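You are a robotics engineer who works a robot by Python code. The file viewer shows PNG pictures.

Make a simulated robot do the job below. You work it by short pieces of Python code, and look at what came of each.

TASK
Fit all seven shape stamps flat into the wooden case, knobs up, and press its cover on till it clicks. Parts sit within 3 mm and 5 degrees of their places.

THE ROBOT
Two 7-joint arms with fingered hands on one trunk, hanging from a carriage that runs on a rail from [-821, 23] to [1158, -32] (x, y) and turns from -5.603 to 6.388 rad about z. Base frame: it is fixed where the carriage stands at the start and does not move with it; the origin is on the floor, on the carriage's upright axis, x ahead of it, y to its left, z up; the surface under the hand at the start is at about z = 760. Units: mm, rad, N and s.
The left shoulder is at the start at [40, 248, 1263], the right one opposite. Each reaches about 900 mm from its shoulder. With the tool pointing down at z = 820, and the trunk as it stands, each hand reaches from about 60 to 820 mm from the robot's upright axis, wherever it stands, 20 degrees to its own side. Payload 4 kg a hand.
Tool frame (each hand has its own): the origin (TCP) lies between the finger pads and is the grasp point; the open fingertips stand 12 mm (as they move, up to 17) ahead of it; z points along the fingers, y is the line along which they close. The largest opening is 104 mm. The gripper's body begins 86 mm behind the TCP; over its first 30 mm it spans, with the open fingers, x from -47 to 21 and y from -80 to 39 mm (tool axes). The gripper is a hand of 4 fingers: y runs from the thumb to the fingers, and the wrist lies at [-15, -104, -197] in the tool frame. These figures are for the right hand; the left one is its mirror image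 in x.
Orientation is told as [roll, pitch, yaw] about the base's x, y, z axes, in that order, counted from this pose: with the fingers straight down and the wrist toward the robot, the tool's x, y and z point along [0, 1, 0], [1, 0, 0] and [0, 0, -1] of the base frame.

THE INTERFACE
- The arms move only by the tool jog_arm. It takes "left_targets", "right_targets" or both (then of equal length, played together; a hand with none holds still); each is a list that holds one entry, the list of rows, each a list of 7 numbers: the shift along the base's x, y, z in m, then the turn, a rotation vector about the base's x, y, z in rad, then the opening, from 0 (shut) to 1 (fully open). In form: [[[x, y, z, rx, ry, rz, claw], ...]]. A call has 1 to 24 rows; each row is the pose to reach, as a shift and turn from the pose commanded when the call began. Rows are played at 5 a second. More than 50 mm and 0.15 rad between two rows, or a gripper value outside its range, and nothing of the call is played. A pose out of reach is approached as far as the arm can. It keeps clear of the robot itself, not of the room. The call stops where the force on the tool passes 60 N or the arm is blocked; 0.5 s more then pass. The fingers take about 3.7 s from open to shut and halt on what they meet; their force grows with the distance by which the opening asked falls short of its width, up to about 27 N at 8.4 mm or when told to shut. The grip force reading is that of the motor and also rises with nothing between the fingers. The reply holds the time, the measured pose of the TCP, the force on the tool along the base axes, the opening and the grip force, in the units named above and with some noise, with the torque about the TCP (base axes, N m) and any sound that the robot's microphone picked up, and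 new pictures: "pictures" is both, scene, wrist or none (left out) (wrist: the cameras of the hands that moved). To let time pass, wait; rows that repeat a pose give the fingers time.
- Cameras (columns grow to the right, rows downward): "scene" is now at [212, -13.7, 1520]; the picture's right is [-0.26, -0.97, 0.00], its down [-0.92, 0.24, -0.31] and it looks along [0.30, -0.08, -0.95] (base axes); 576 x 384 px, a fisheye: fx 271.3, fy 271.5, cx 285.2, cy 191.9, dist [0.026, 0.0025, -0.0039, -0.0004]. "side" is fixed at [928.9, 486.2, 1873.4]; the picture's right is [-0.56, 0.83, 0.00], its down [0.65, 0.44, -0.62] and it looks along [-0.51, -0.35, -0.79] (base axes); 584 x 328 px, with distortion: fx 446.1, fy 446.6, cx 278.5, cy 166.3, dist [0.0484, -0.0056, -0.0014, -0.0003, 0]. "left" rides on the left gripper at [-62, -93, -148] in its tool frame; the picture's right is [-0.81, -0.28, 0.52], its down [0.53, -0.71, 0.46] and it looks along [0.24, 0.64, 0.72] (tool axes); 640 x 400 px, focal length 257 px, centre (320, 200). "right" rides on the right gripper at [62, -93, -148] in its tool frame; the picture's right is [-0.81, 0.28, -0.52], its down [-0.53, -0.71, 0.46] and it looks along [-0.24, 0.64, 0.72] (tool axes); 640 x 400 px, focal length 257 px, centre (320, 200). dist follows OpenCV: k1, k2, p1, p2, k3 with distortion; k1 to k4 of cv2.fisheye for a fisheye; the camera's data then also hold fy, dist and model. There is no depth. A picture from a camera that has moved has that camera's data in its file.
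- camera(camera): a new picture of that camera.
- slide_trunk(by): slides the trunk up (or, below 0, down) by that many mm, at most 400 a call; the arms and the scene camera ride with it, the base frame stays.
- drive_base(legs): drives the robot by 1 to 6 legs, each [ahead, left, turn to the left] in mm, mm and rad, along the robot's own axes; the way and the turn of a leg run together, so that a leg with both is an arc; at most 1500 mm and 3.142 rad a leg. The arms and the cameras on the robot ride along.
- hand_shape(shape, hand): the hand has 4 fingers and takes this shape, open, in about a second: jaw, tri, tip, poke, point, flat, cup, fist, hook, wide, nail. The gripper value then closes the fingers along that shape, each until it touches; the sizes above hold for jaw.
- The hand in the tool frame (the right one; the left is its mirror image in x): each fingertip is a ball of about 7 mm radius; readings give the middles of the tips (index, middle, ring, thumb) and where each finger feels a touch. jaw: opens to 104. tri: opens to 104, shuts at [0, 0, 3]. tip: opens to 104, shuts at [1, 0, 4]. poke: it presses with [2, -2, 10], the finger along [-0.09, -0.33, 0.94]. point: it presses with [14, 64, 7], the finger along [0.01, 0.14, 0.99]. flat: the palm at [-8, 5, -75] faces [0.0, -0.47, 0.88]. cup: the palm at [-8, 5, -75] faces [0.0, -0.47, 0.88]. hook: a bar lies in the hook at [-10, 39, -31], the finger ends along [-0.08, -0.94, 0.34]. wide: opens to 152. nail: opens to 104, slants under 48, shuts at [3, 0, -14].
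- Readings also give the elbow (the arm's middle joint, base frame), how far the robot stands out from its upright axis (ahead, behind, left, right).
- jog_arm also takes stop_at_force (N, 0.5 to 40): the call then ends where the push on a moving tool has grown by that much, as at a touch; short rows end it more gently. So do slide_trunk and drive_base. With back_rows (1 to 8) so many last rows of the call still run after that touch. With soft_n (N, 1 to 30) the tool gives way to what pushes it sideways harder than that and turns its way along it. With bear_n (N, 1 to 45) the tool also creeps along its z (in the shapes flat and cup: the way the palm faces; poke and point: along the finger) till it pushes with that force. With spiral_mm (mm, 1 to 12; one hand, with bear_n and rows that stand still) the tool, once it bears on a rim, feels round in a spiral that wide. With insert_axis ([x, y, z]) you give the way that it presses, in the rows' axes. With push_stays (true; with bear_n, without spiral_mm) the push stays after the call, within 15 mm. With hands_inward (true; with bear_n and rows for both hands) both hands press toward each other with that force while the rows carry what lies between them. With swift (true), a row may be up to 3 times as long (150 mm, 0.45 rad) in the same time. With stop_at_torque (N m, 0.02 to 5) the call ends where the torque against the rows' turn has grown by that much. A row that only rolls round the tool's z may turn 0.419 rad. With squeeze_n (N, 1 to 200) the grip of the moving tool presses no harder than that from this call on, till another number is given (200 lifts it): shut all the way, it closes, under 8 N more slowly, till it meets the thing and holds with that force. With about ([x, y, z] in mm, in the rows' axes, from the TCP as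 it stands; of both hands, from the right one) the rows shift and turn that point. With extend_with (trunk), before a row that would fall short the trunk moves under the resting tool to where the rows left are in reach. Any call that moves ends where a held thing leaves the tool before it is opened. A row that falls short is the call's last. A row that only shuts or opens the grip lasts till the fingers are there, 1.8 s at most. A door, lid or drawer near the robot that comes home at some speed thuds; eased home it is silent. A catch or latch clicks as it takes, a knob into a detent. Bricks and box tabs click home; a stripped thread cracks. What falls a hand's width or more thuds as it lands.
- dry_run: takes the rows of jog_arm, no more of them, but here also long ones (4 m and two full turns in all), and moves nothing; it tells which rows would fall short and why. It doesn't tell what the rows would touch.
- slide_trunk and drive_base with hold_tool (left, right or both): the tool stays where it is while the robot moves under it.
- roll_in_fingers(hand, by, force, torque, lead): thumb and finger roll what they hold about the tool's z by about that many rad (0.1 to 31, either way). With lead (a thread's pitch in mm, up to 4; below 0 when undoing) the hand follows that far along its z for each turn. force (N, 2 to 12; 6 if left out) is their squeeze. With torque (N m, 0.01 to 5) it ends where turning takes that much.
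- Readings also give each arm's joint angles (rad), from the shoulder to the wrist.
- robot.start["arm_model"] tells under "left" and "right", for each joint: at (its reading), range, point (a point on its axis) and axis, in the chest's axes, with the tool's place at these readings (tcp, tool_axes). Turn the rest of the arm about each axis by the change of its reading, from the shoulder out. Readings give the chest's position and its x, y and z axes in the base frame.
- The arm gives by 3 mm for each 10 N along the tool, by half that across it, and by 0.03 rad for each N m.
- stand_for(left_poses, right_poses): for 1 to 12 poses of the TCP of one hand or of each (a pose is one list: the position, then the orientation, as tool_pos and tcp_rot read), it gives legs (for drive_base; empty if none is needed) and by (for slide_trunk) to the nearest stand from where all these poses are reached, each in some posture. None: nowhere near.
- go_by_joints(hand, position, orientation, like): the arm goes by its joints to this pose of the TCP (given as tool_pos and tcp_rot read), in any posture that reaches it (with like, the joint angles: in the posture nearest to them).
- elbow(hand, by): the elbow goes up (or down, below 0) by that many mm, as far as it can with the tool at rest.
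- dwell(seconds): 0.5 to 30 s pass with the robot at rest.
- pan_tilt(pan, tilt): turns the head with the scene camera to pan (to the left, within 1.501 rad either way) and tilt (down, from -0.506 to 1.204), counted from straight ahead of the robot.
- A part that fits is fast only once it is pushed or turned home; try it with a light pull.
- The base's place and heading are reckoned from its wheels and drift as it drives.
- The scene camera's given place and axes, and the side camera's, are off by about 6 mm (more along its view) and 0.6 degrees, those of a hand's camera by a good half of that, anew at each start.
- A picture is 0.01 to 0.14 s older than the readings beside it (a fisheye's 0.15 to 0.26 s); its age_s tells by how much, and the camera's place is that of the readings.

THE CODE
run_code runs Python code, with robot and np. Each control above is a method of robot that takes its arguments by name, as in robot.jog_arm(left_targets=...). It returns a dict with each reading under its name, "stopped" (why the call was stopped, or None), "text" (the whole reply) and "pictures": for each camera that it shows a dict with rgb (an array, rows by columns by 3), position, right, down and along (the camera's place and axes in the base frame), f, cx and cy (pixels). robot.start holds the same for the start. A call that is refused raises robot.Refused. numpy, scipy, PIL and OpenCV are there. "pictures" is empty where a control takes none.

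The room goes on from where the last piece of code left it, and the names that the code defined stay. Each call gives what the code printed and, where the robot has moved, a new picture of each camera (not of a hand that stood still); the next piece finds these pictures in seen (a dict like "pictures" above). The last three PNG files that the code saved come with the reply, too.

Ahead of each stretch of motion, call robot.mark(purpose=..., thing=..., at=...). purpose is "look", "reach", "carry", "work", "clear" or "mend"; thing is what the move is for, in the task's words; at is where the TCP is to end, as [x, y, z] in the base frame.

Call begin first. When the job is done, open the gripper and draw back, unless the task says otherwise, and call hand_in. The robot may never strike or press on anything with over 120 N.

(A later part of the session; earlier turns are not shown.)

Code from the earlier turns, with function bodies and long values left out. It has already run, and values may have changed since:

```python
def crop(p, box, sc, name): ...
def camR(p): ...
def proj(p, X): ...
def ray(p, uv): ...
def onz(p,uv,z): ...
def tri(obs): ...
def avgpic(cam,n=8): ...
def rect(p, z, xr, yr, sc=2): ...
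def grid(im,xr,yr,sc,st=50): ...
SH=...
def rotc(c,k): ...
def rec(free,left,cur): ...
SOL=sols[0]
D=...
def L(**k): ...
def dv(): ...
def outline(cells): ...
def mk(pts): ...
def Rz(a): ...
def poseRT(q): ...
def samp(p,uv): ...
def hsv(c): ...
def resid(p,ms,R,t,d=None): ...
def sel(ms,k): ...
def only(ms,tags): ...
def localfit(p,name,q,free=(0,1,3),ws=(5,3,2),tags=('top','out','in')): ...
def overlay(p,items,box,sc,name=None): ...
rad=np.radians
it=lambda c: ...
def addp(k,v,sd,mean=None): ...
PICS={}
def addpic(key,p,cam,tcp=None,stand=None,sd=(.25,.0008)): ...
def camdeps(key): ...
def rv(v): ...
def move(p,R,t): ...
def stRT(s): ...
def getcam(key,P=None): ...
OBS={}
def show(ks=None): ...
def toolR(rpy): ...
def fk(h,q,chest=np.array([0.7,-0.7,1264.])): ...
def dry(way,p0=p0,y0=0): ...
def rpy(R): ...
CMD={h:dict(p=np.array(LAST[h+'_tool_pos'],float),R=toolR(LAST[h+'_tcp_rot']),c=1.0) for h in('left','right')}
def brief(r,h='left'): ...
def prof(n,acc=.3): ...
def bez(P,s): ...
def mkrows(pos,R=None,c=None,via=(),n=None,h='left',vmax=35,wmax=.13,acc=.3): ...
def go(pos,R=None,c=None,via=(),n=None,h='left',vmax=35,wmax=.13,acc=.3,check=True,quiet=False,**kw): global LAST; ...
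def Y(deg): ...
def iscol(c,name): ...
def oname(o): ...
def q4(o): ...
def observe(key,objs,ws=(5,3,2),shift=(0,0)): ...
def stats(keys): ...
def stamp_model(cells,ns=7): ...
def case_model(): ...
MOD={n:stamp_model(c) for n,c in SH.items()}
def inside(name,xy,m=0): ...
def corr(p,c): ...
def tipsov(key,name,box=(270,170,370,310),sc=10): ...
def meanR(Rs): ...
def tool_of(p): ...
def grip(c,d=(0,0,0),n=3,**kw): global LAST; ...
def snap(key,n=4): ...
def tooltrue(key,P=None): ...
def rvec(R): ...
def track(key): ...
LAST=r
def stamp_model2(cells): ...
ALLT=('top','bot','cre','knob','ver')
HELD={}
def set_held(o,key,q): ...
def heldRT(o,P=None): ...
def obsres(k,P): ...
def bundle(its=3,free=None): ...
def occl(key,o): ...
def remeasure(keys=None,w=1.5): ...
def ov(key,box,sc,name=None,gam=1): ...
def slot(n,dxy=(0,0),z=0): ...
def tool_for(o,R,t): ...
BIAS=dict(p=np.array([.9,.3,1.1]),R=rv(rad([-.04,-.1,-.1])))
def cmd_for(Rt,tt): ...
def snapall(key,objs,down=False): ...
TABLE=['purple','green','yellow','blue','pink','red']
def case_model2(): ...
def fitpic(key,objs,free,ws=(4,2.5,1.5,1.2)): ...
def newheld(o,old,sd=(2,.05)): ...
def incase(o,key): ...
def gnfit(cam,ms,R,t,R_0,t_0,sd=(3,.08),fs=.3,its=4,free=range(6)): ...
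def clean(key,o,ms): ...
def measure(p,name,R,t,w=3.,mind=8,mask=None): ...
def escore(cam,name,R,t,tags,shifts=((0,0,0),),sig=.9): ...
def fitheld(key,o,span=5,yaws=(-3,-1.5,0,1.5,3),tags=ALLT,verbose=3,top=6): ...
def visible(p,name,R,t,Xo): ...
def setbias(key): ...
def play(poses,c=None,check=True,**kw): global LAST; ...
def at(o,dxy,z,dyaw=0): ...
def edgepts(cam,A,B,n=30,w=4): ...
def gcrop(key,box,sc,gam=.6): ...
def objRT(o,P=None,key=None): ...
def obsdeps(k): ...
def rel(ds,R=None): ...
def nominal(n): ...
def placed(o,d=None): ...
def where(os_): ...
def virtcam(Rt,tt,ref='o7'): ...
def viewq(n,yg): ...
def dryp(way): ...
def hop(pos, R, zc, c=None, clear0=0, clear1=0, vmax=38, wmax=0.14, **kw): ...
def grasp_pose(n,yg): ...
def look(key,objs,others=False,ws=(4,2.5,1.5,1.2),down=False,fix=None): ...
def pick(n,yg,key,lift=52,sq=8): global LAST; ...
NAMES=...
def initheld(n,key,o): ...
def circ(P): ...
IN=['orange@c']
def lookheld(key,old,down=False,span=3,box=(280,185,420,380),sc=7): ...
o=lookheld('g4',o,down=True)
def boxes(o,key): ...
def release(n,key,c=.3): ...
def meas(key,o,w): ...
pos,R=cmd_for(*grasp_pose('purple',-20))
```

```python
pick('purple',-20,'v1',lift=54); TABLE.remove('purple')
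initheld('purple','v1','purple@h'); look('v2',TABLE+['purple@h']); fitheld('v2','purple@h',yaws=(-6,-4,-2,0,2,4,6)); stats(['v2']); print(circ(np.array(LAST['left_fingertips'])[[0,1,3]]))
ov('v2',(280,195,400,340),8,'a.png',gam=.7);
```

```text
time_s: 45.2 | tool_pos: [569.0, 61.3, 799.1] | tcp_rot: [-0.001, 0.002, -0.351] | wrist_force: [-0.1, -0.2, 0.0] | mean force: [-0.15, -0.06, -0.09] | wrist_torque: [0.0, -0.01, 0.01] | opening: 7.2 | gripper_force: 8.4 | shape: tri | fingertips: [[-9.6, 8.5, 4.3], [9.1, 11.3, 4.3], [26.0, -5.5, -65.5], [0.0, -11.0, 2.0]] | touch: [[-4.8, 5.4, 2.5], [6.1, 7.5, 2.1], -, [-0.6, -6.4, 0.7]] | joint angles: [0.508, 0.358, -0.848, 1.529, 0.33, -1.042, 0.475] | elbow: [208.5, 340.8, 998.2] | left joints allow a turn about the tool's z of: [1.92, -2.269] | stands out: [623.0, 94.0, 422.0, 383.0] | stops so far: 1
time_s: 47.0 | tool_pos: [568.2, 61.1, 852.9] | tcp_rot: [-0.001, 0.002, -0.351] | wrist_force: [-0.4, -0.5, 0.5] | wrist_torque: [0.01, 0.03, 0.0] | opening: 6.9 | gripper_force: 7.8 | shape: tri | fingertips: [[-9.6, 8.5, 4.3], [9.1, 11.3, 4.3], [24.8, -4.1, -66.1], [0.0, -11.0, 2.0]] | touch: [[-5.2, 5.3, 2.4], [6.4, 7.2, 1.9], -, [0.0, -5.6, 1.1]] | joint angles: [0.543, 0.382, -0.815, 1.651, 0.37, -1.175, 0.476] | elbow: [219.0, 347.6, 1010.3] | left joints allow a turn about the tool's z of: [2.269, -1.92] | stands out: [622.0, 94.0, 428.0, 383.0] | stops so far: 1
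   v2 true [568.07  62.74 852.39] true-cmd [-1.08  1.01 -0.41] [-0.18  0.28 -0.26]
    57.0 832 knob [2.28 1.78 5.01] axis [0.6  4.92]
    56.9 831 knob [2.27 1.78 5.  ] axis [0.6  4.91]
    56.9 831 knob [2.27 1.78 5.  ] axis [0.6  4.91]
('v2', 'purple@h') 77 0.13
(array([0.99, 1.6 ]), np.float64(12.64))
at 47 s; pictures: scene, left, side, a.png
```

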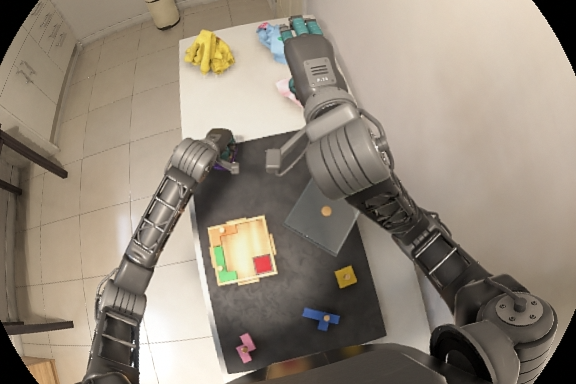

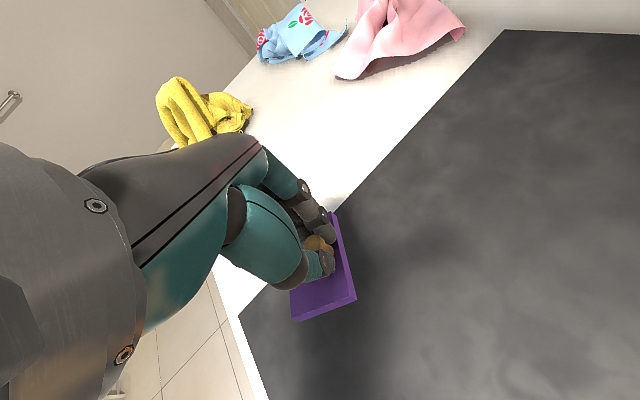

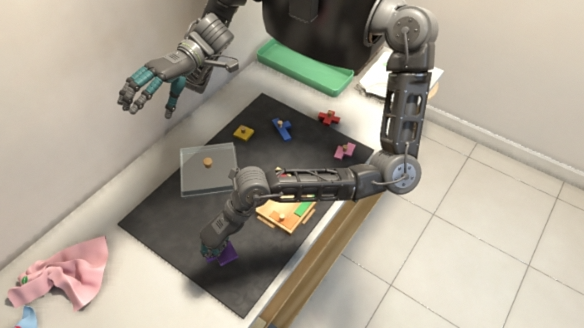

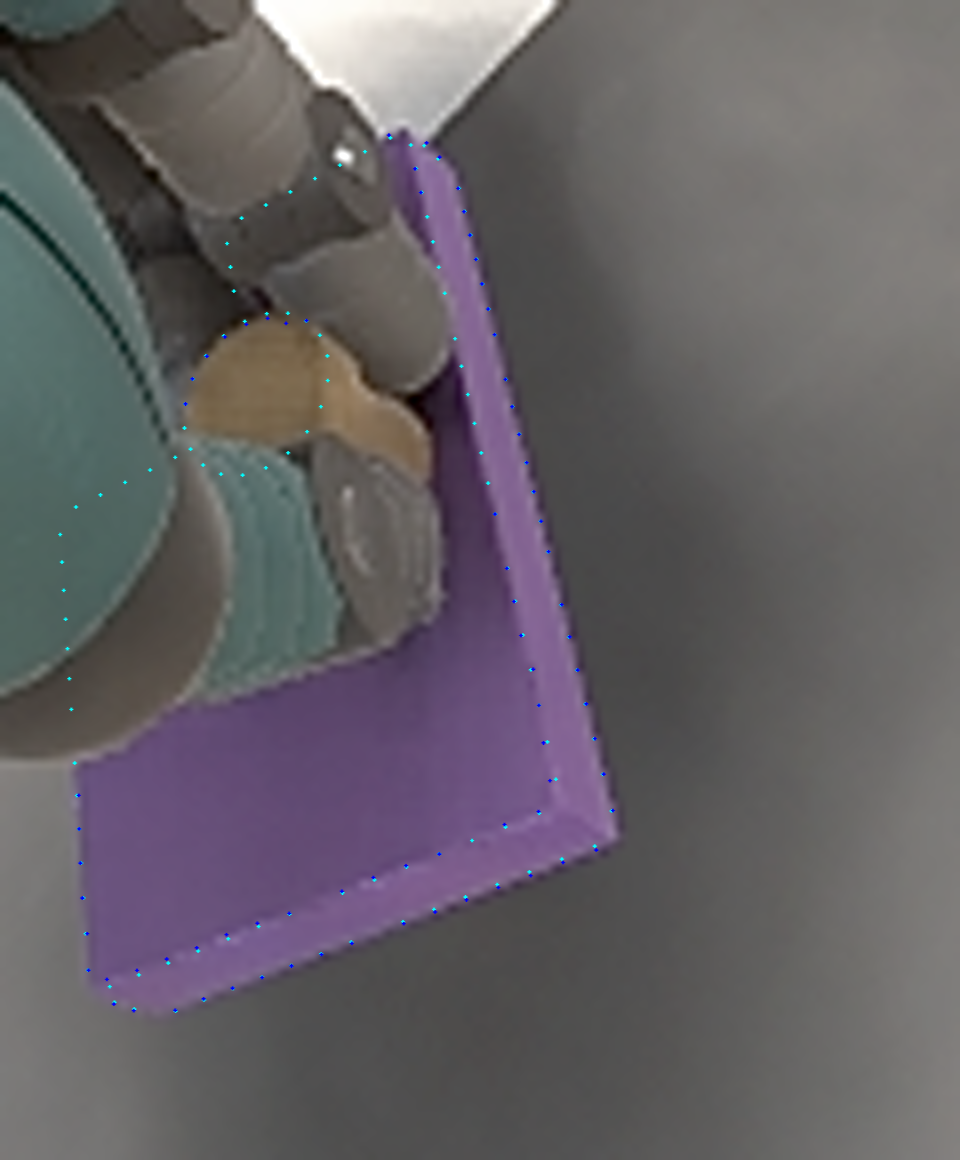

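```python
def heldinfo(o):
    Rh,th=heldRT(o); print('  ',o,'knob',(th+20*Rh[:,2]).round(2),'axis',np.degrees(Rh[:2,2]).round(2),'yaw',np.degrees(np.arctan2(Rh[0,0],Rh[1,0])).round(2))
def tie(o,old,sp=(.8,.8,.4),sr=(.5,.5,3)):
    Rh,th=heldRT(o); R1,t1=heldRT(old); HELD[o]=R1
    addp('o_'+o,np.r_[th,rvec(Rh@R1.T)],np.r_[sp,rad(sr)],mean=np.r_[t1,0,0,0])
def lookheld(key,old,down=False,span=3,box=(270,175,420,365),sc=7):
    o=oname(old)+'@h'+key; newheld(o,old); look(key,TABLE+['case']+IN+[o],others=True,down=down)
    fitheld(key,o,span=span,verbose=1,tags=('top','cre','knob') if down else ALLT); tie(o,old)
    for i in range(2): bundle(2); remeasure([key],1.2)
    bundle(2); heldinfo(old); heldinfo(o); track(key); stats([key]); incase(o,key); where(IN)
    print('  tips centre',circ(np.array(LAST['left_fingertips'])[[0,1,3]]))
    ov(key,box,sc,'a.png',gam=.8); ov(key,(140,0,640,400),3,'b.png'); return o
BIAS['p']=np.array([-.3,.5,-.2]); BIAS['R']=rv(rad([.2,-.1,-.1]))
pos,R=at('purple@h',(-.8,-.8),27); print(pos,np.degrees(rpy(R)))
r=hop(pos,R,853,clear0=0,clear1=2,wmax=.148)
o=lookheld('v3','purple@h')
```

```text
[326.65132737 129.9280048  823.95557932] [   0.79278538   -5.04431154 -175.26061336]
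time_s: 51.9 | tool_pos: [326.1, 130.0, 823.5] | tcp_rot: [0.013, -0.084, -3.059] | wrist_force: [-0.7, 0.1, 0.0] | wrist_torque: [-0.03, 0.0, 0.01] | opening: 6.6 | gripper_force: 8.4 | shape: tri | fingertips: [[-9.5, 7.4, 4.7], [9.1, 11.3, 4.3], [24.8, -4.1, -66.1], [0.0, -12.0, 3.1]] | touch: [[-4.7, 5.3, 2.6], [6.3, 7.5, 2.5], -, [-0.5, -6.0, 0.8]] | joint angles: [0.768, 0.607, -1.257, 1.696, 1.574, -1.791, -2.005] | elbow: [241.9, 408.9, 1064.3] | left joints allow a turn about the tool's z of: [1.571, -4.363] | stands out: [579.0, 94.0, 486.0, 383.0] | stops so far: 1
   v3 true [325.82 130.43 823.94] true-cmd [-0.83  0.5  -0.02] [ 0.14 -0.17 -0.05]
    44.6 1088 knob [2.65 1.06 4.8 ] axis [2.38 2.87]
   purple@h knob [2.37 1.91 4.75] axis [0.54 4.99] yaw -6.18
   purple@hv3 knob [2.81 1.47 5.04] axis [1.81 4.72] yaw -6.45
   v3 true [325.98 130.54 823.94] true-cmd [-0.67  0.61 -0.01] [ 0.19 -0.2  -0.03]
('v3', 'pink') 86 0.08; ('v3', 'red') 31 0.68; ('v3', 'case') 115 0.07; ('v3', 'orange@c') 51 0.14; ('v3', 'green@c') 53 0.10; ('v3', 'purple@hv3') 56 0.19
   purple@hv3 from its place [-1.   -0.84 26.85] rot [ 1.17  0.24 -0.18]
   orange@c off [1.05 0.95] deg 0.04
   green@c off [-0.85  0.87] deg 0.11
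  tips centre (array([1.59, 0.81]), np.float64(12.9))
at 52 s; pictures: scene, left, side, a.png, b.png
```

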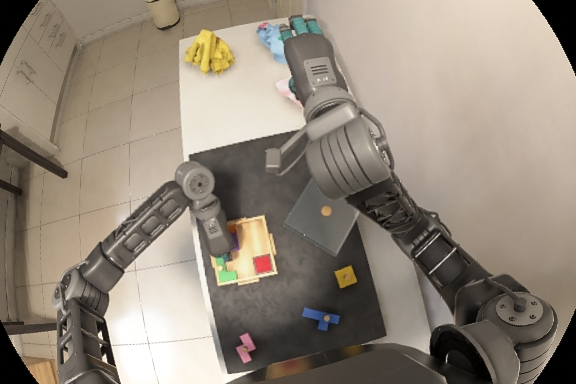

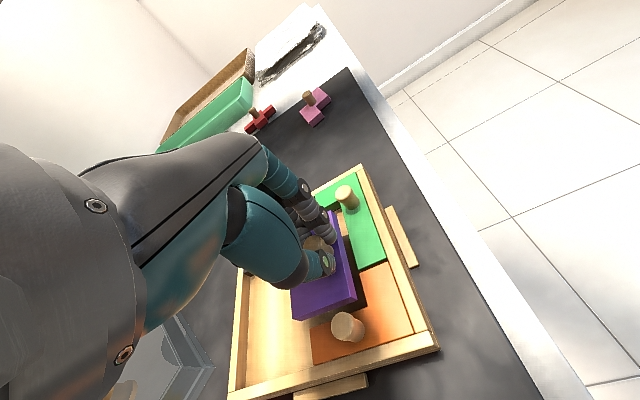

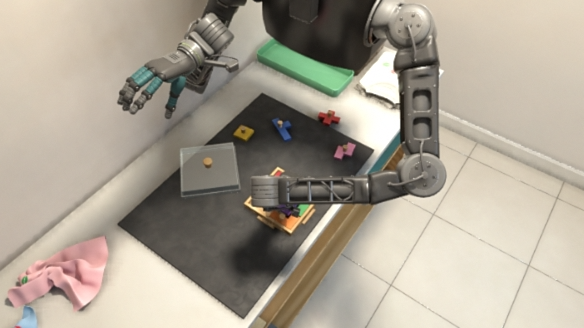

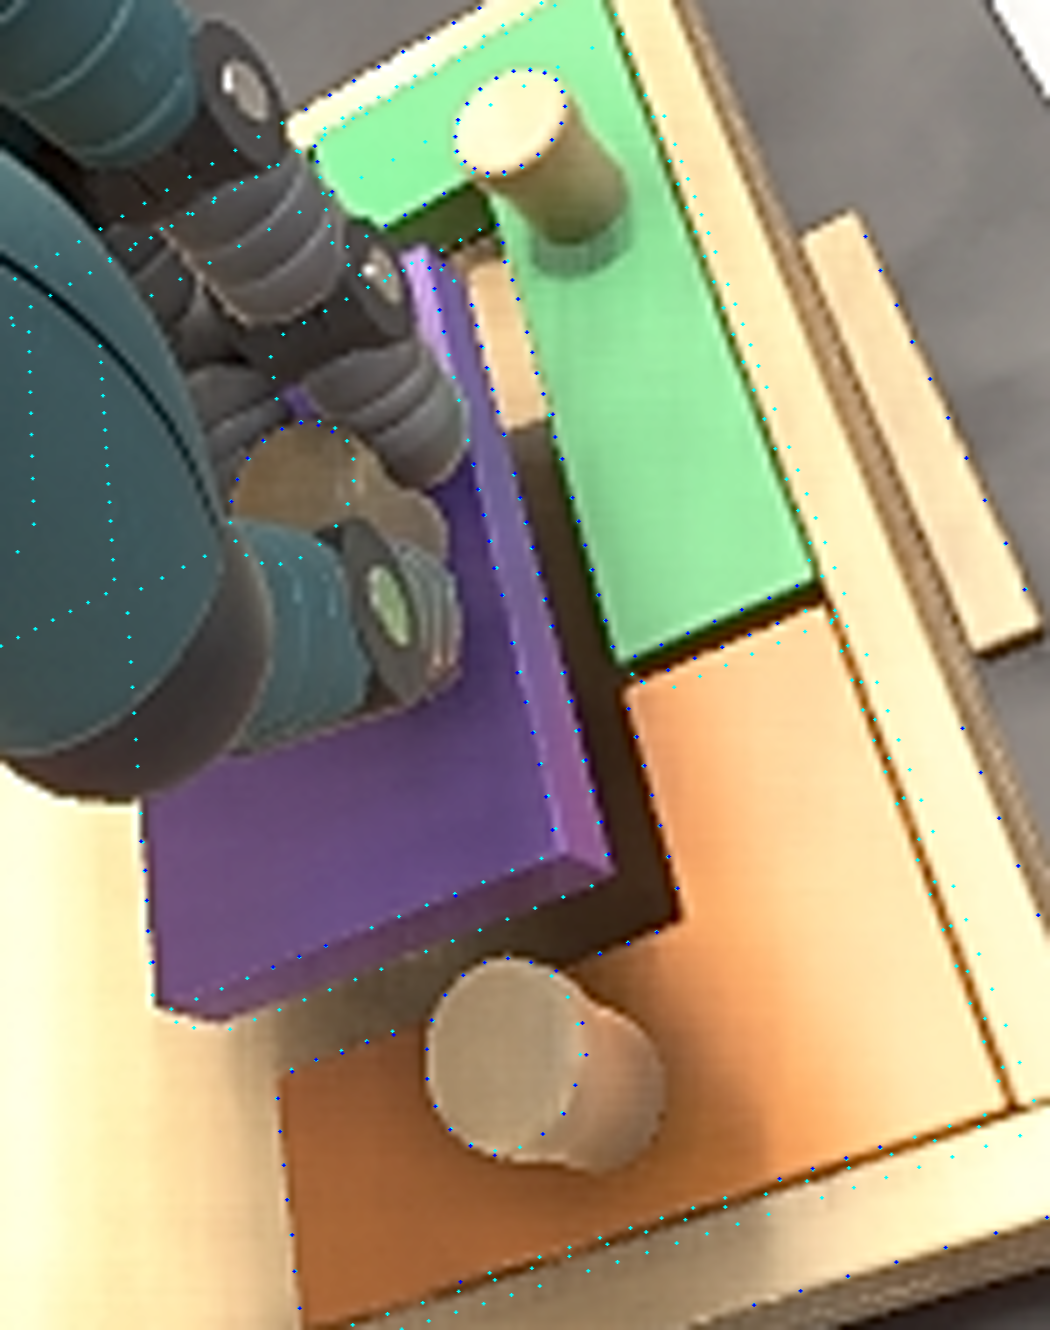

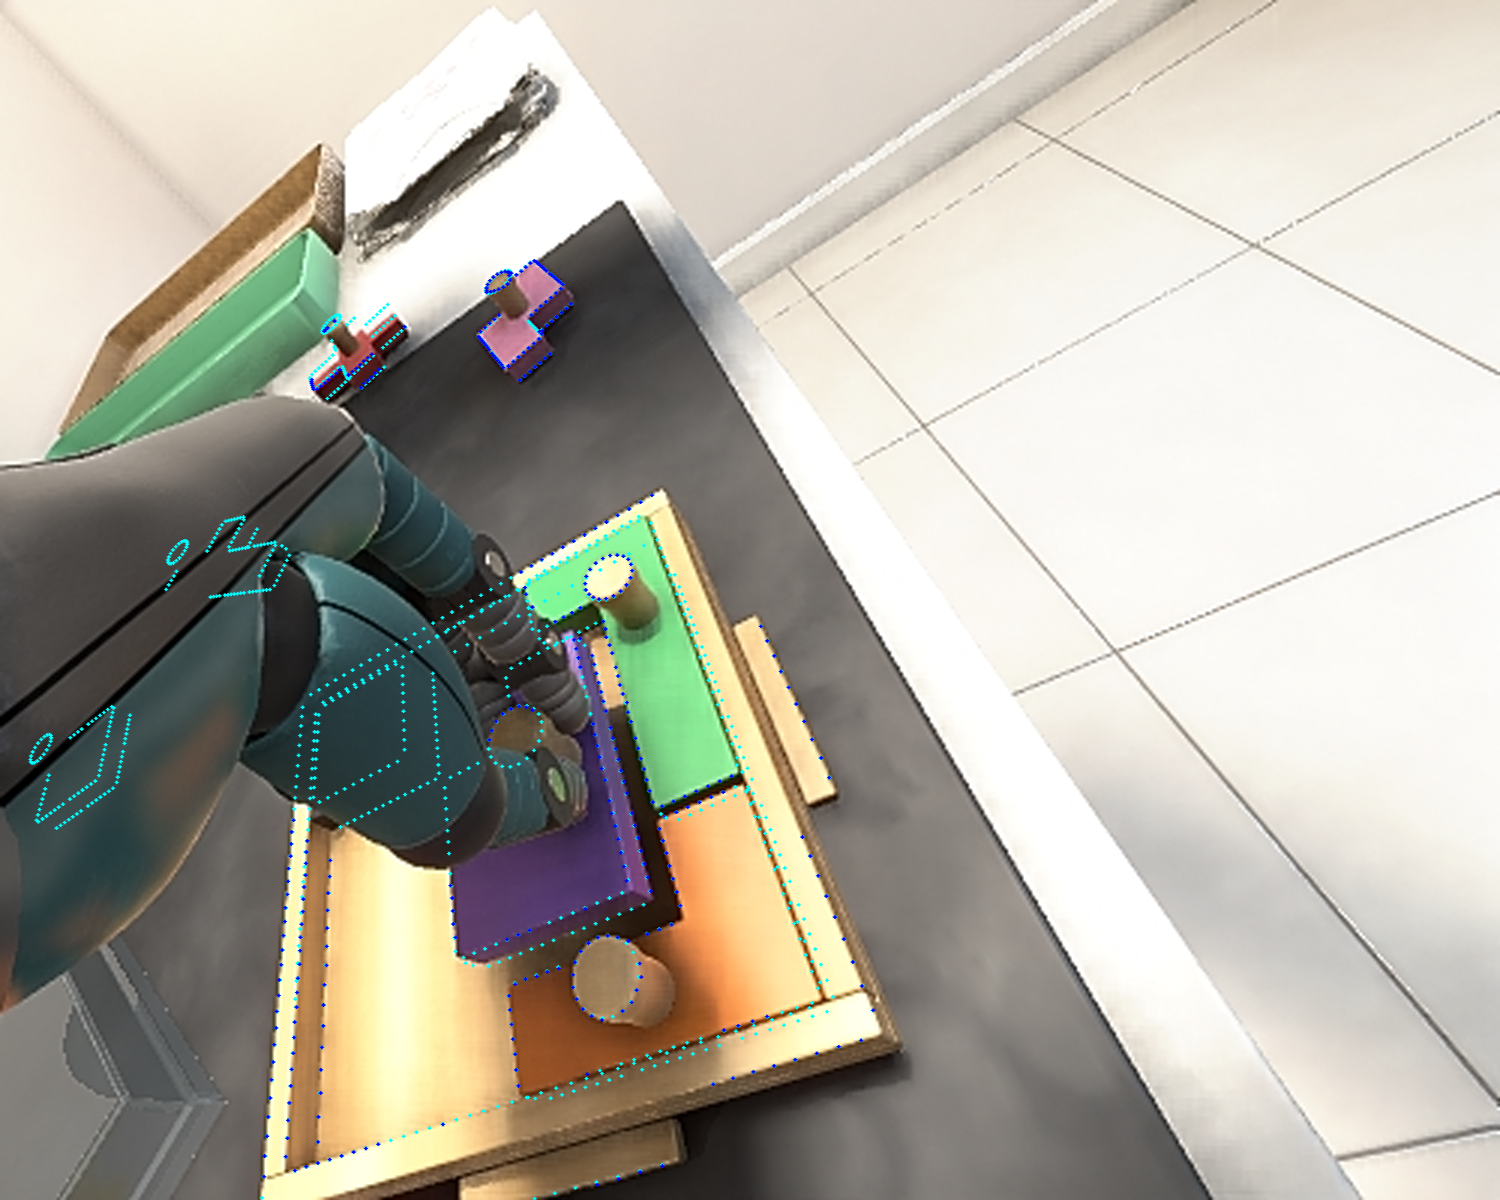

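```python
q=q4('red'); addp('o_red',[q[0],q[1],q[2]-1.5,q[3],0,0],[20,20,2,.3,.02,.02])
setbias('v3')
r=play([at(o,(-.2,-.2),z) for z in(26,23.5,20,16,12.5)]+[at(o,(.4,.4),10),at(o,(1.2,1.1),9.0),at(o,(1.3,1.2),8.4)],stop_at_force=3)
o=lookheld('v4',o,down=True)
```

```text
time_s: 54.0 | tool_pos: [329.1, 131.8, 804.6] | tcp_rot: [0.032, -0.082, -3.061] | wrist_force: [0.0, -0.1, -0.5] | wrist_torque: [0.0, -0.01, 0.0] | opening: 6.6 | gripper_force: 7.5 | shape: tri | fingertips: [[-9.5, 7.4, 4.7], [9.1, 11.3, 4.3], [24.8, -4.1, -66.1], [0.0, -12.0, 2.9]] | touch: [[-5.2, 4.3, 3.4], [5.9, 7.1, 2.3], -, [0.5, -5.5, 1.2]] | joint angles: [0.75, 0.604, -1.264, 1.653, 1.552, -1.761, -2.061] | elbow: [240.7, 405.3, 1059.5] | left joints allow a turn about the tool's z of: [1.396, -4.363] | stands out: [579.0, 94.0, 485.0, 383.0] | stops so far: 1
   v4 true [328.76 132.86 805.08] true-cmd [-0.15  0.43 -0.38] [ 0.2  -0.19 -0.18]
    30.4 607 knob [ 0.38 -0.41  1.69] axis [1.43 4.7 ]
   purple@hv3 knob [2.89 1.45 5.05] axis [1.75 4.73] yaw -6.4
   purple@hv4 knob [2.51 1.76 4.96] axis [1.87 4.63] yaw -7.01
   v4 true [328.77 133.04 805.1 ] true-cmd [-0.14  0.62 -0.35] [ 0.21 -0.2  -0.18]
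('v4', 'pink') 86 0.06; ('v4', 'red') 69 0.15; ('v4', 'case') 142 0.09; ('v4', 'orange@c') 39 0.06; ('v4', 'green@c') 38 0.15; ('v4', 'purple@hv4') 17 0.17
   purple@hv4 from its place [1.44 1.45 8.18] rot [ 0.07  0.1  -0.71]
   orange@c off [1.03 0.95] deg 0.03
   green@c off [-0.86  0.88] deg 0.1
  tips centre (array([1.59, 0.81]), np.float64(12.9))
at 54 s; pictures: scene, left, side, a.png, b.png
```

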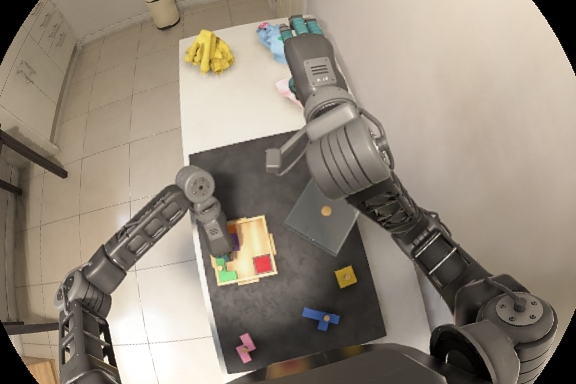

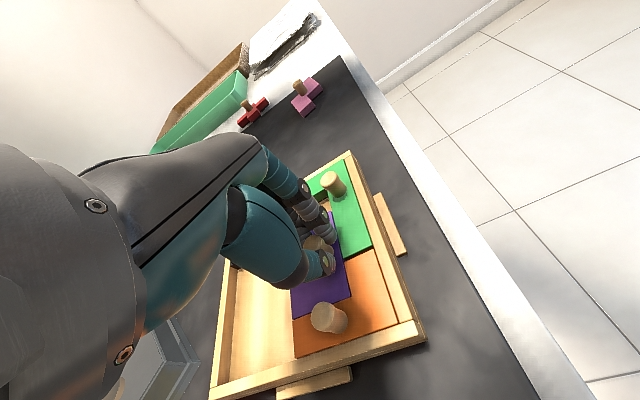

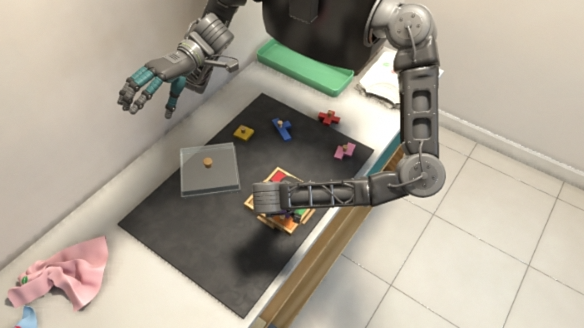

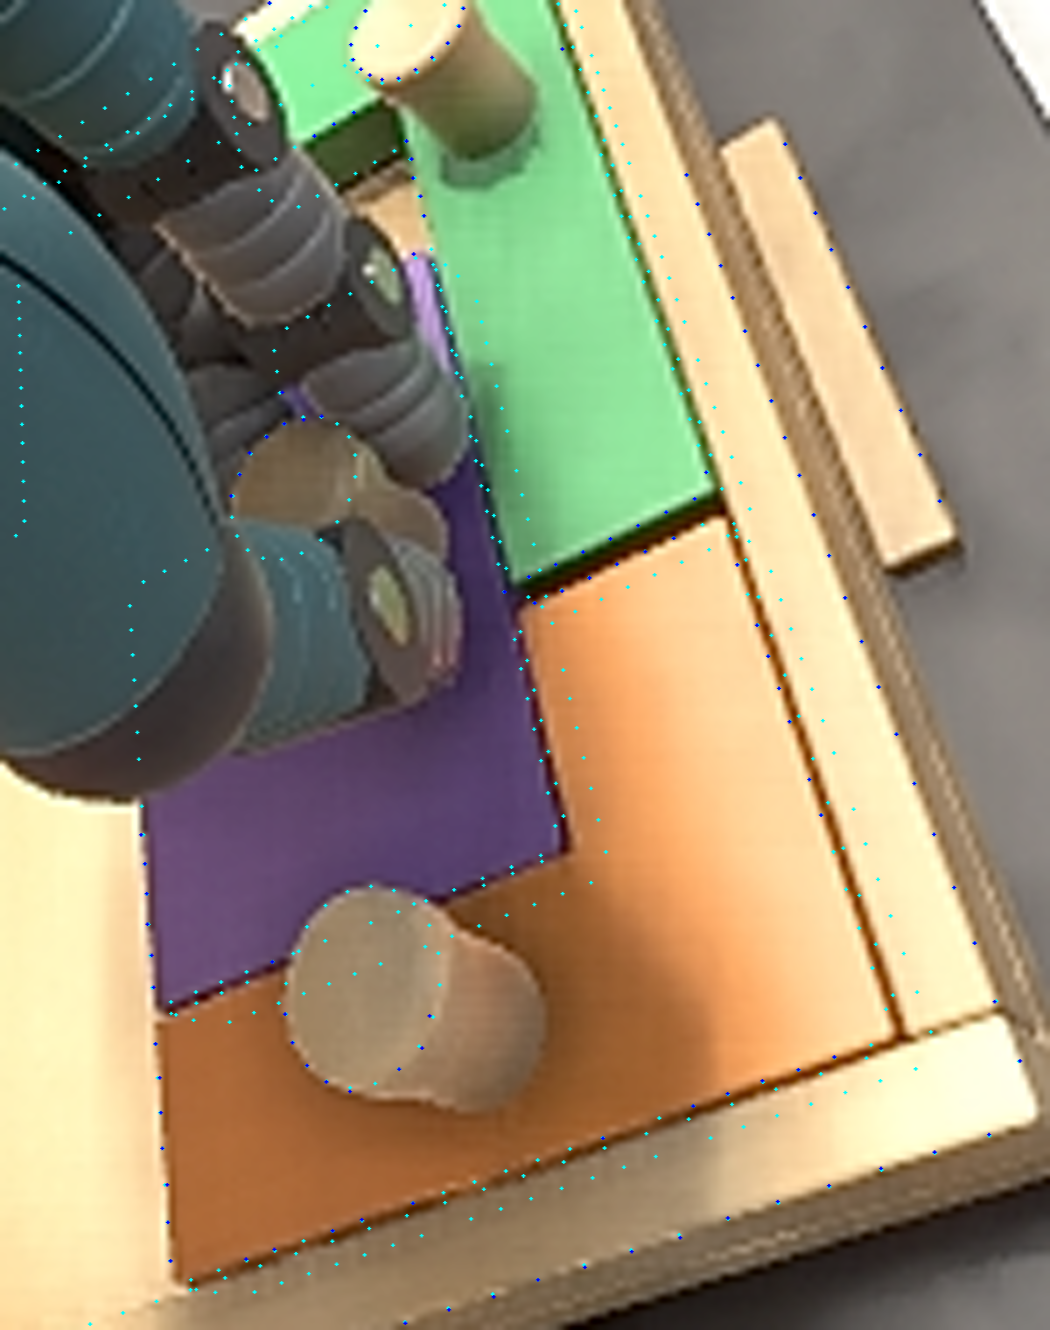

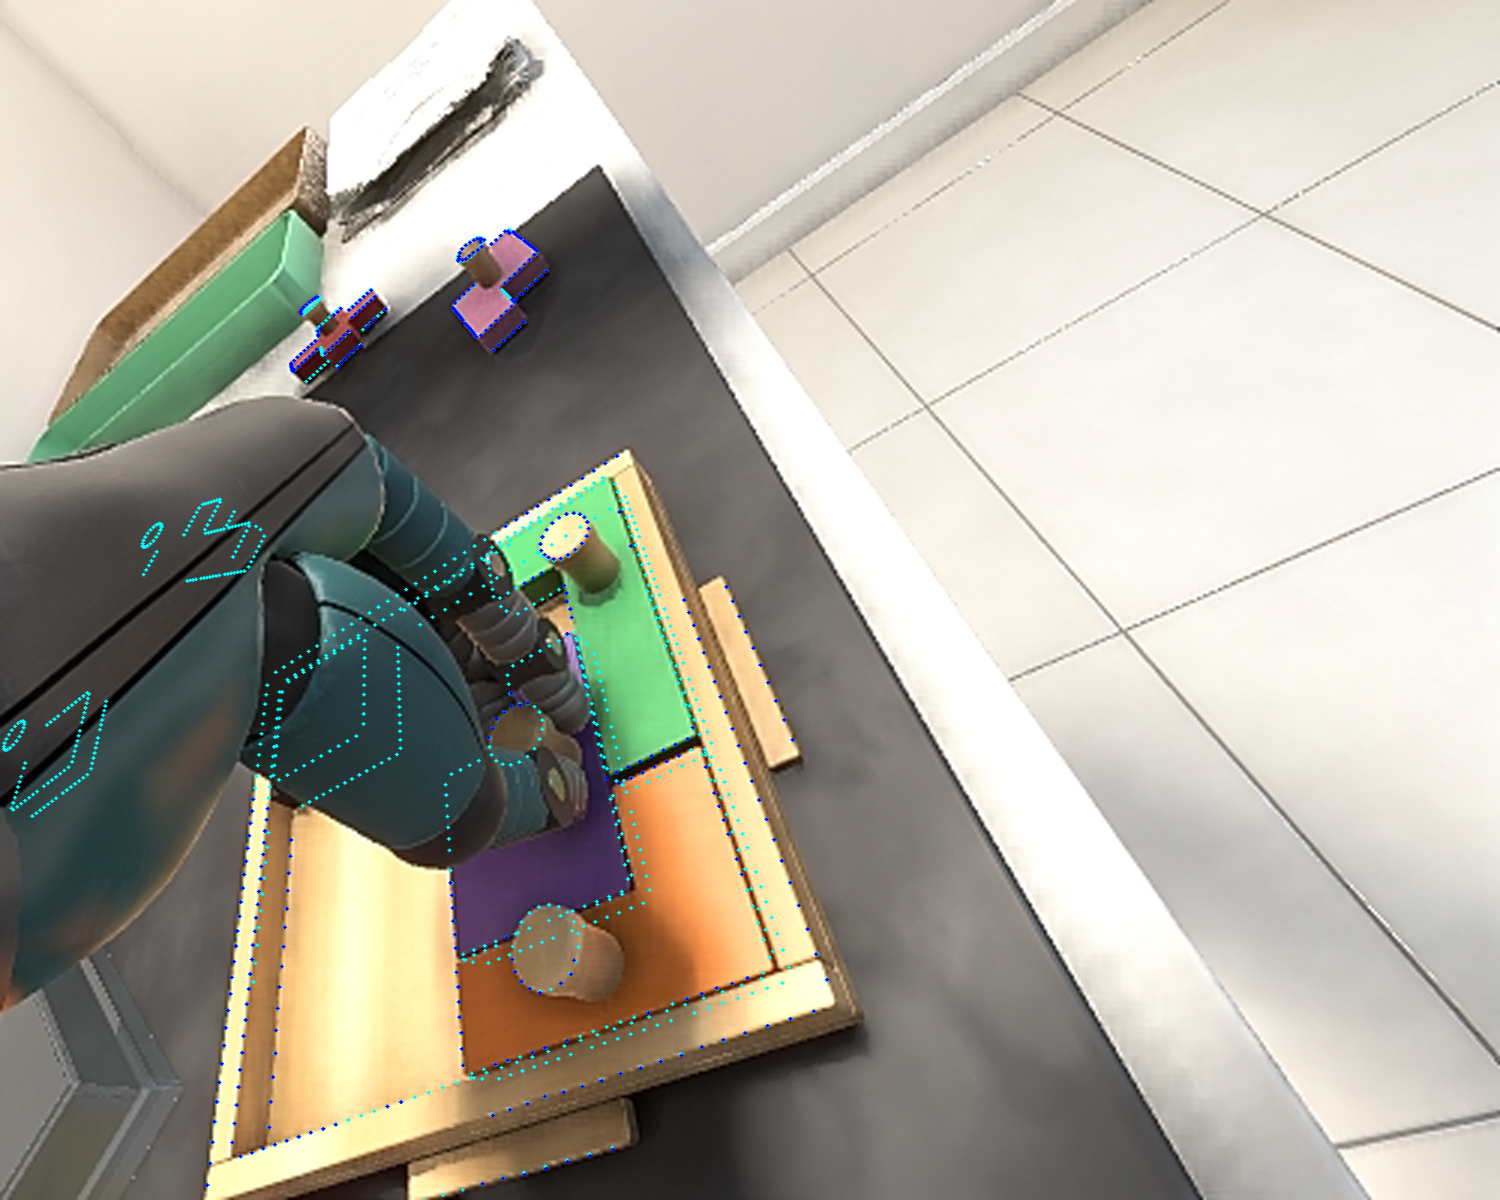

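```python
release('purple','v5',c=.23)
show(['o_red'])
def dryb(way,back):
    sh=np.array([back,-back*.028,0,0]); return dryp([[*CMD['left']['p'][:2],850,-175],[400,130,850,-100]]+[np.array(w)+sh for w in way])[:100]
def dyaw(n): return (np.degrees(rvec(slot(n)[0]@objRT(n)[0].T)[2]))
for n in('pink','blue','red','yellow'):
    dy=dyaw(n); print(n,dy)
    for yg in range(-190,1,10):
        if not -195<yg+dy<20: continue
        a=objRT(n)[1]+[0,0,25]; b=slot(n,z=33)[1]; v=viewq(n,yg)
        print('  ',yg,round(yg+dy),v[0],float(v[1]),v[2],dryb([[*(a+[0,0,35]),yg],[*a,yg],[*(a+[0,0,54]),yg],[*(b+[0,0,45]),yg+dy-4],[*b,yg+dy-6]],180))
```

```text
time_s: 55.4 | tool_pos: [329.2, 131.6, 804.8] | tcp_rot: [0.032, -0.082, -3.061] | wrist_force: [0.0, -0.6, 0.0] | mean force: [-0.05, -0.12, -0.11] | wrist_torque: [0.0, -0.01, 0.01] | opening: 24.0 | gripper_force: 0.1 | shape: tri | fingertips: [[-9.3, 18.8, 3.4], [9.4, 19.9, 3.8], [24.4, -6.7, -54.9], [0.3, -20.6, 2.8]] | joint angles: [0.75, 0.604, -1.264, 1.653, 1.552, -1.761, -2.061] | elbow: [240.7, 405.3, 1059.5] | left joints allow a turn about the tool's z of: [1.396, -4.363] | stands out: [579.0, 94.0, 485.0, 383.0] | stops so far: 1
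   v5 true [328.95 132.83 805.33] true-cmd [ 0.05  0.41 -0.13] [ 0.21 -0.21 -0.22]
('v5', 'pink') 86 0.06; ('v5', 'red') 69 0.08; ('v5', 'case') 140 0.09; ('v5', 'orange@c') 57 0.13; ('v5', 'green@c') 45 0.20; ('v5', 'purple@c') 27 0.18
   orange@c off [1.02 0.96] deg 0.04
   green@c off [-0.86  0.9 ] deg 0.15
   purple@c off [2.17 1.72] deg -0.33
rest [8.1] +- [0.13]
o_case [311.88  91.76  -1.49] +- [0.2  0.21 0.08]
o_red [-57.65  28.32 768.5   13.81  -0.15  -7.29] +- [0.85 0.74 0.5  0.45 0.17 0.16]
pink 76.51647994924092
   -190 -113 49 0.5 180 every row is in reach
   -180 -103 51 0.69 197 every row is in reach
   -170 -93 69 0.33 195 every row is in reach
   -160 -83 82 0.26 236 every row is in reach
   -150 -73 77 0.25 256 every row is in reach
   -140 -63 66 0.55 267 every row is in reach
   -130 -53 59 0.76 283 every row is in reach
   -120 -43 56 0.65 309 every row is in reach
   -110 -33 58 0.34 321 every row is in reach
   -100 -23 52 0.39 291 every row is in reach
   -90 -13 43 0.9 275 every row is in reach
   -80 -3 47 0.85 268 every row is in reach
   -70 7 71 0.32 291 every row is in reach
   -60 17 71 0.32 328 left hand would fall short: row 6, 7, 8, 9 (row 6: joint 4 at its end (1 is at the shoulder); short 
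blue -61.46261164202724
   -130 -191 75 0.33 334 every row is in reach
   -120 -181 92 0.25 313 every row is in reach
   -110 -171 97 0.25 322 every row is in reach
   -100 -161 94 0.4 374 every row is in reach
   -90 -151 103 0.2 306 every row is in reach
   -80 -141 93 0.23 272 every row is in reach
   -70 -131 94 0.25 297 every row is in reach
   -60 -121 98 0.24 263 every row is in reach
   -50 -111 89 0.26 249 every row is in reach
   -40 -101 88 0.38 246 every row is in reach
   -30 -91 89 0.25 209 every row is in reach
   -20 -81 76 0.26 211 every row is in reach
   -10 -71 65 0.39 220 every row is in reach
   0 -61 55 0.75 196 every row is in reach
red -15.278316123728017
   -170 -185 70 0.35 228 every row is in reach
   -160 -175 79 0.31 191 every row is in reach
   -150 -165 88 0.26 171 every row is in reach
   -140 -155 91 0.23 213 every row is in reach
   -130 -145 79 0.28 197 every row is in reach
   -120 -135 71 0.4 223 every row is in reach
   -110 -125 71 0.29 253 every row is in reach
   -100 -115 75 0.28 260 every row is in reach
   -90 -105 65 0.32 258 every row is in reach
   -80 -95 60 0.36 232 left hand would fall short: row 6 (row 6: joint 4 at its end (1 is at the shoulder); short by 10.0 m
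   -70 -85 67 0.39 221 left hand would fall short: row 6 (row 6: joint 4 at its end (1 is at the shoulder); short by 15.0 m
   -60 -75 76 0.36 256 left hand would fall short: row 6, 7 (row 6: joint 4 at its end (1 is at the shoulder); short by 16.
   -50 -65 75 0.38 232 left hand would fall short: row 6, 7 (row 6: joint 4 at its end (1 is at the shoulder); short by 14.
   -40 -55 68 0.28 263 left hand would fall short: row 7, 8 (row 7: joint 4 at its end (1 is at the shoulder); short by 7.0
   -30 -45 70 0.27 279 every row is in reach
   -20 -35 78 0.24 285 every row is in reach
   -10 -25 68 0.28 264 every row is in reach
   0 -15 69 0.38 263 every row is in reach
yellow -5.744974275435794
   -180 -186 50 0.47 235 left hand would fall short: row 9 (row 9: the arm is stretched; short by 30.0 mm and 0.017 rad; the 
   -170 -176 66 0.31 242 left hand would fall short: row 9 (row 9: joint 4 at its end (1 is at the shoulder); short by 23.0 m
   -160 -166 65 0.36 268 left hand would fall short: row 9 (row 9: the arm is stretched; short by 14.0 mm and 0.017 rad; the 
   -150 -156 59 0.38 259 every row is in reach
   -140 -146 37 1.78 310 every row is in reach
   -130 -136 46 0.66 290 every row is in reach
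   -120 -126 47 0.5 297 every row is in reach
   -110 -116 49 0.46 329 every row is in reach
   -100 -106 35 1.33 322 every row is in reach
   -90 -96 50 0.47 322 every row is in reach
   -80 -86 66 0.31 281 every row is in reach
   -70 -76 65 0.36 275 every row is in reach
   -60 -66 59 0.38 242 every row is in reach
   -50 -56 37 1.78 250 every row is in reach
   -40 -46 46 0.68 240 every row is in reach
   -30 -36 47 0.5 235 every row is in reach
   -20 -26 49 0.46 209 every row is in reach
   -10 -16 35 1.33 185 left hand would fall short: row 7 (row 7: the arm would meet the other arm; short by 8.0 mm and 0.0 
   0 -6 50 0.47 207 left hand would fall short: row 5, 7 (row 5: the arm would meet the robot's body; short by 6.0 mm an
at 55 s; pictures: scene, left, side, a.png
```

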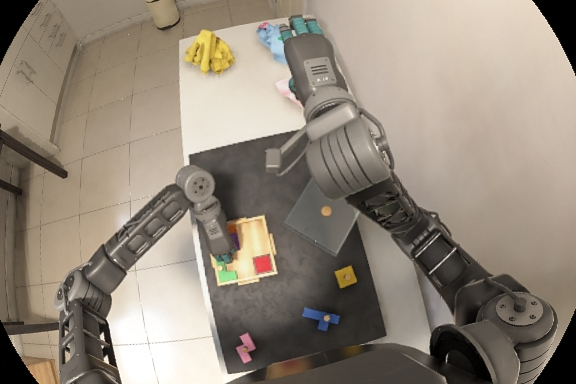

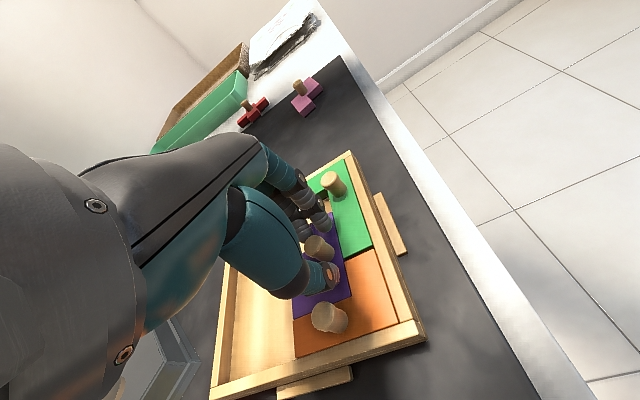

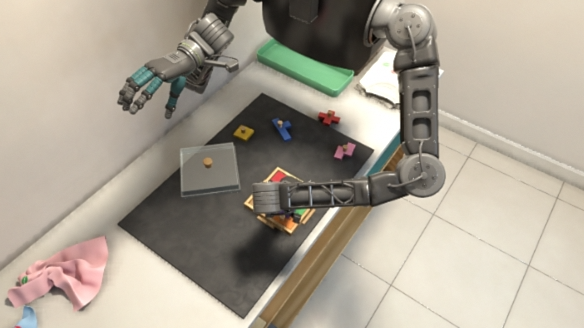

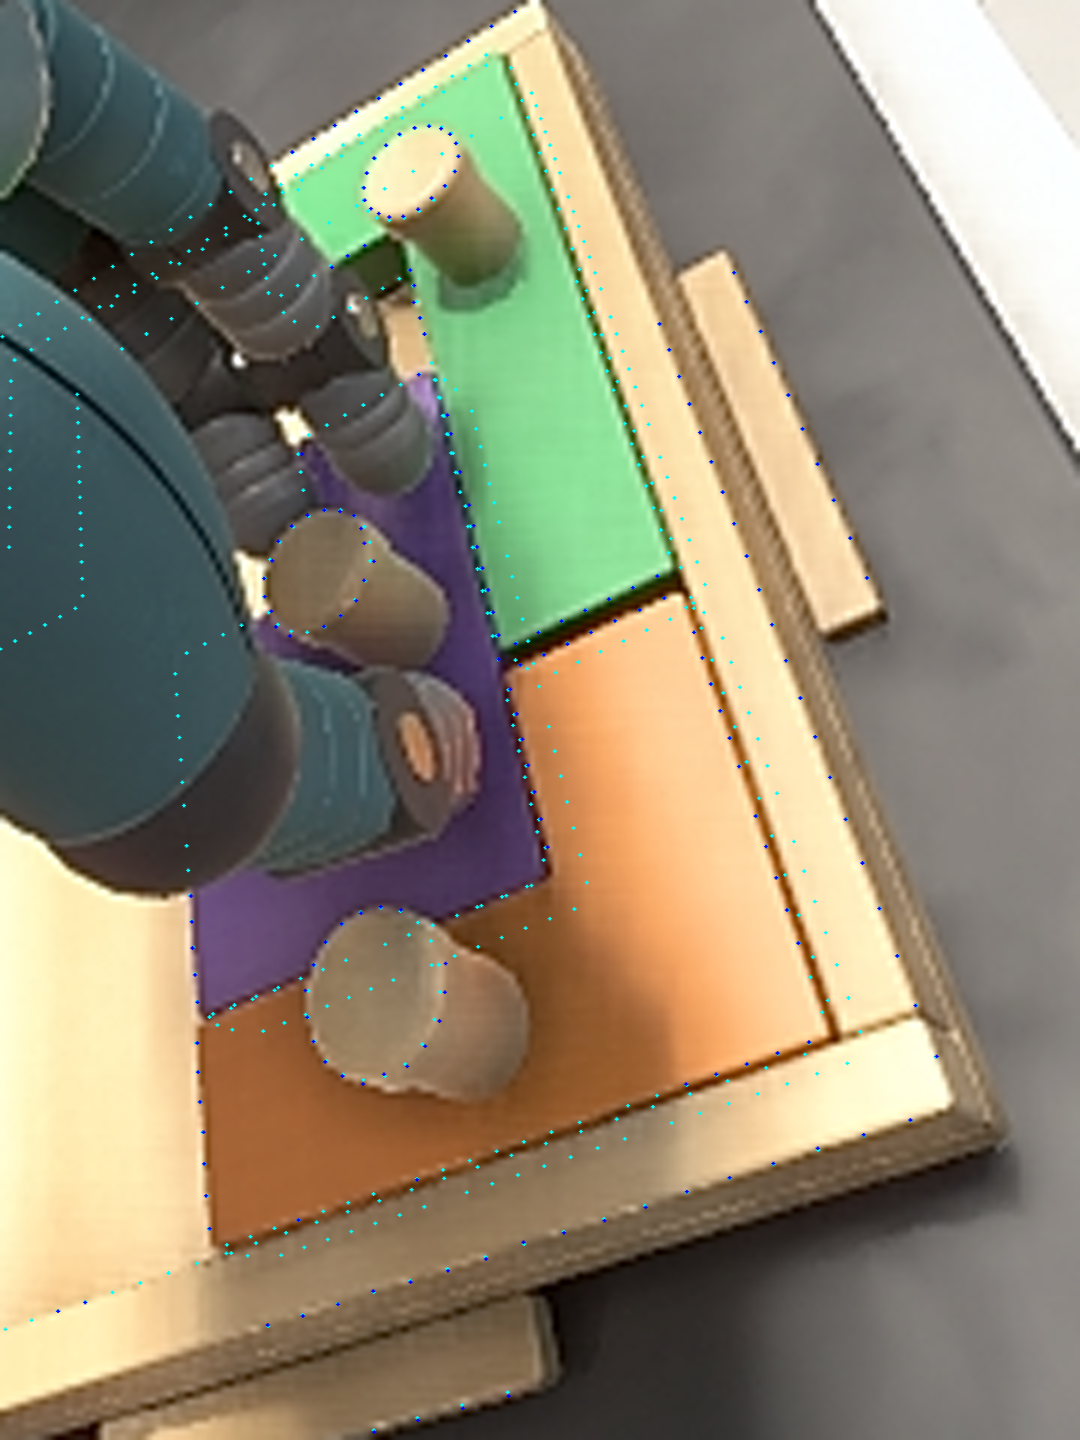

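```python
r=play(rel([(0,0,z) for z in(5,16,30,38)]),check=False)
robot.mark(purpose='reach',thing=NAMES['pink'],at=grasp_pose('pink',-155)[1].tolist())
b0=np.array(LAST['robot x, y, heading']); c0=np.array(LAST['chest position'])
r=robot.drive_base(legs=[[-170,4.7,0]]); LAST=r; print(r['text'])
b1=np.array(r['robot x, y, heading']); print(b1-b0, np.array(r['chest position'])-c0)
```

```text
time_s: 56.6 | tool_pos: [328.4, 133.3, 843.6] | tcp_rot: [0.031, -0.08, -3.061] | wrist_force: [-0.1, 0.2, 0.0] | wrist_torque: [0.02, 0.02, 0.01] | opening: 24.0 | gripper_force: 0.0 | shape: tri | fingertips: [[-9.3, 18.8, 3.4], [9.4, 19.9, 3.8], [24.4, -6.7, -54.9], [0.3, -20.6, 2.8]] | joint angles: [0.777, 0.634, -1.225, 1.74, 1.602, -1.808, -1.993] | elbow: [243.7, 418.2, 1073.9] | left joints allow a turn about the tool's z of: [1.571, -4.363] | stands out: [579.0, 94.0, 494.0, 383.0] | stops so far: 1
time_s: 58.6
left_tool_pos: [159.5, 136.7, 842.8]
left_tcp_rot: [0.031, -0.082, -3.059]
left_wrist_force: [-0.4, 0.3, -0.2]
left_wrist_torque: [-0.01, 0.01, 0.01]
left_opening: 24.0
left_gripper_force: 0.0
left_shape: tri
left_fingertips: [[-9.3, 18.8, 3.4], [9.4, 19.9, 3.8], [24.4, -6.7, -54.9], [0.3, -20.6, 2.8]]
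left_joint angles: [0.777, 0.632, -1.227, 1.738, 1.602, -1.81, -1.993]
left_elbow: [74.7, 424.4, 1069.7]
right_tool_pos: [356.8, -101.4, 1203.6]
right_tcp_rot: [-0.066, -0.811, -0.003]
right_wrist_force: [-0.1, -0.8, 0.9]
right_wrist_torque: [-0.06, -0.01, -0.02]
right_opening: 103.8
right_gripper_force: 0.1
right_shape: jaw
right_fingertips: [[6.8, 57.8, 2.3], [-10.7, 58.7, 4.1], [-28.2, 58.5, 0.5], [-0.2, -59.4, 2.8]]
right_joint angles: [0.471, 0.236, -0.593, 2.398, -0.417, -1.478, 0.541]
right_elbow: [39.7, -300.7, 990.5]
trunk travel left (down, up): [-385.0, 378.0]
robot x, y, heading: [-168.3, 4.9, 0.004]
stands out: [579.0, 94.0, 493.0, 383.0]
chest position: [-169.2, 4.9, 1263.0]
chest axes: [[1.0, 0.0017, 0.0003], [-0.0017, 1.0, 0.0], [-0.0003, 0.0, 1.0]]
head pan, tilt: [-0.258, 1.251]
stops so far: 1
[-166.8      6.9      0.004] [-169.5    4.2    1.1]
at 59 s; pictures: scene, right, left, side
```

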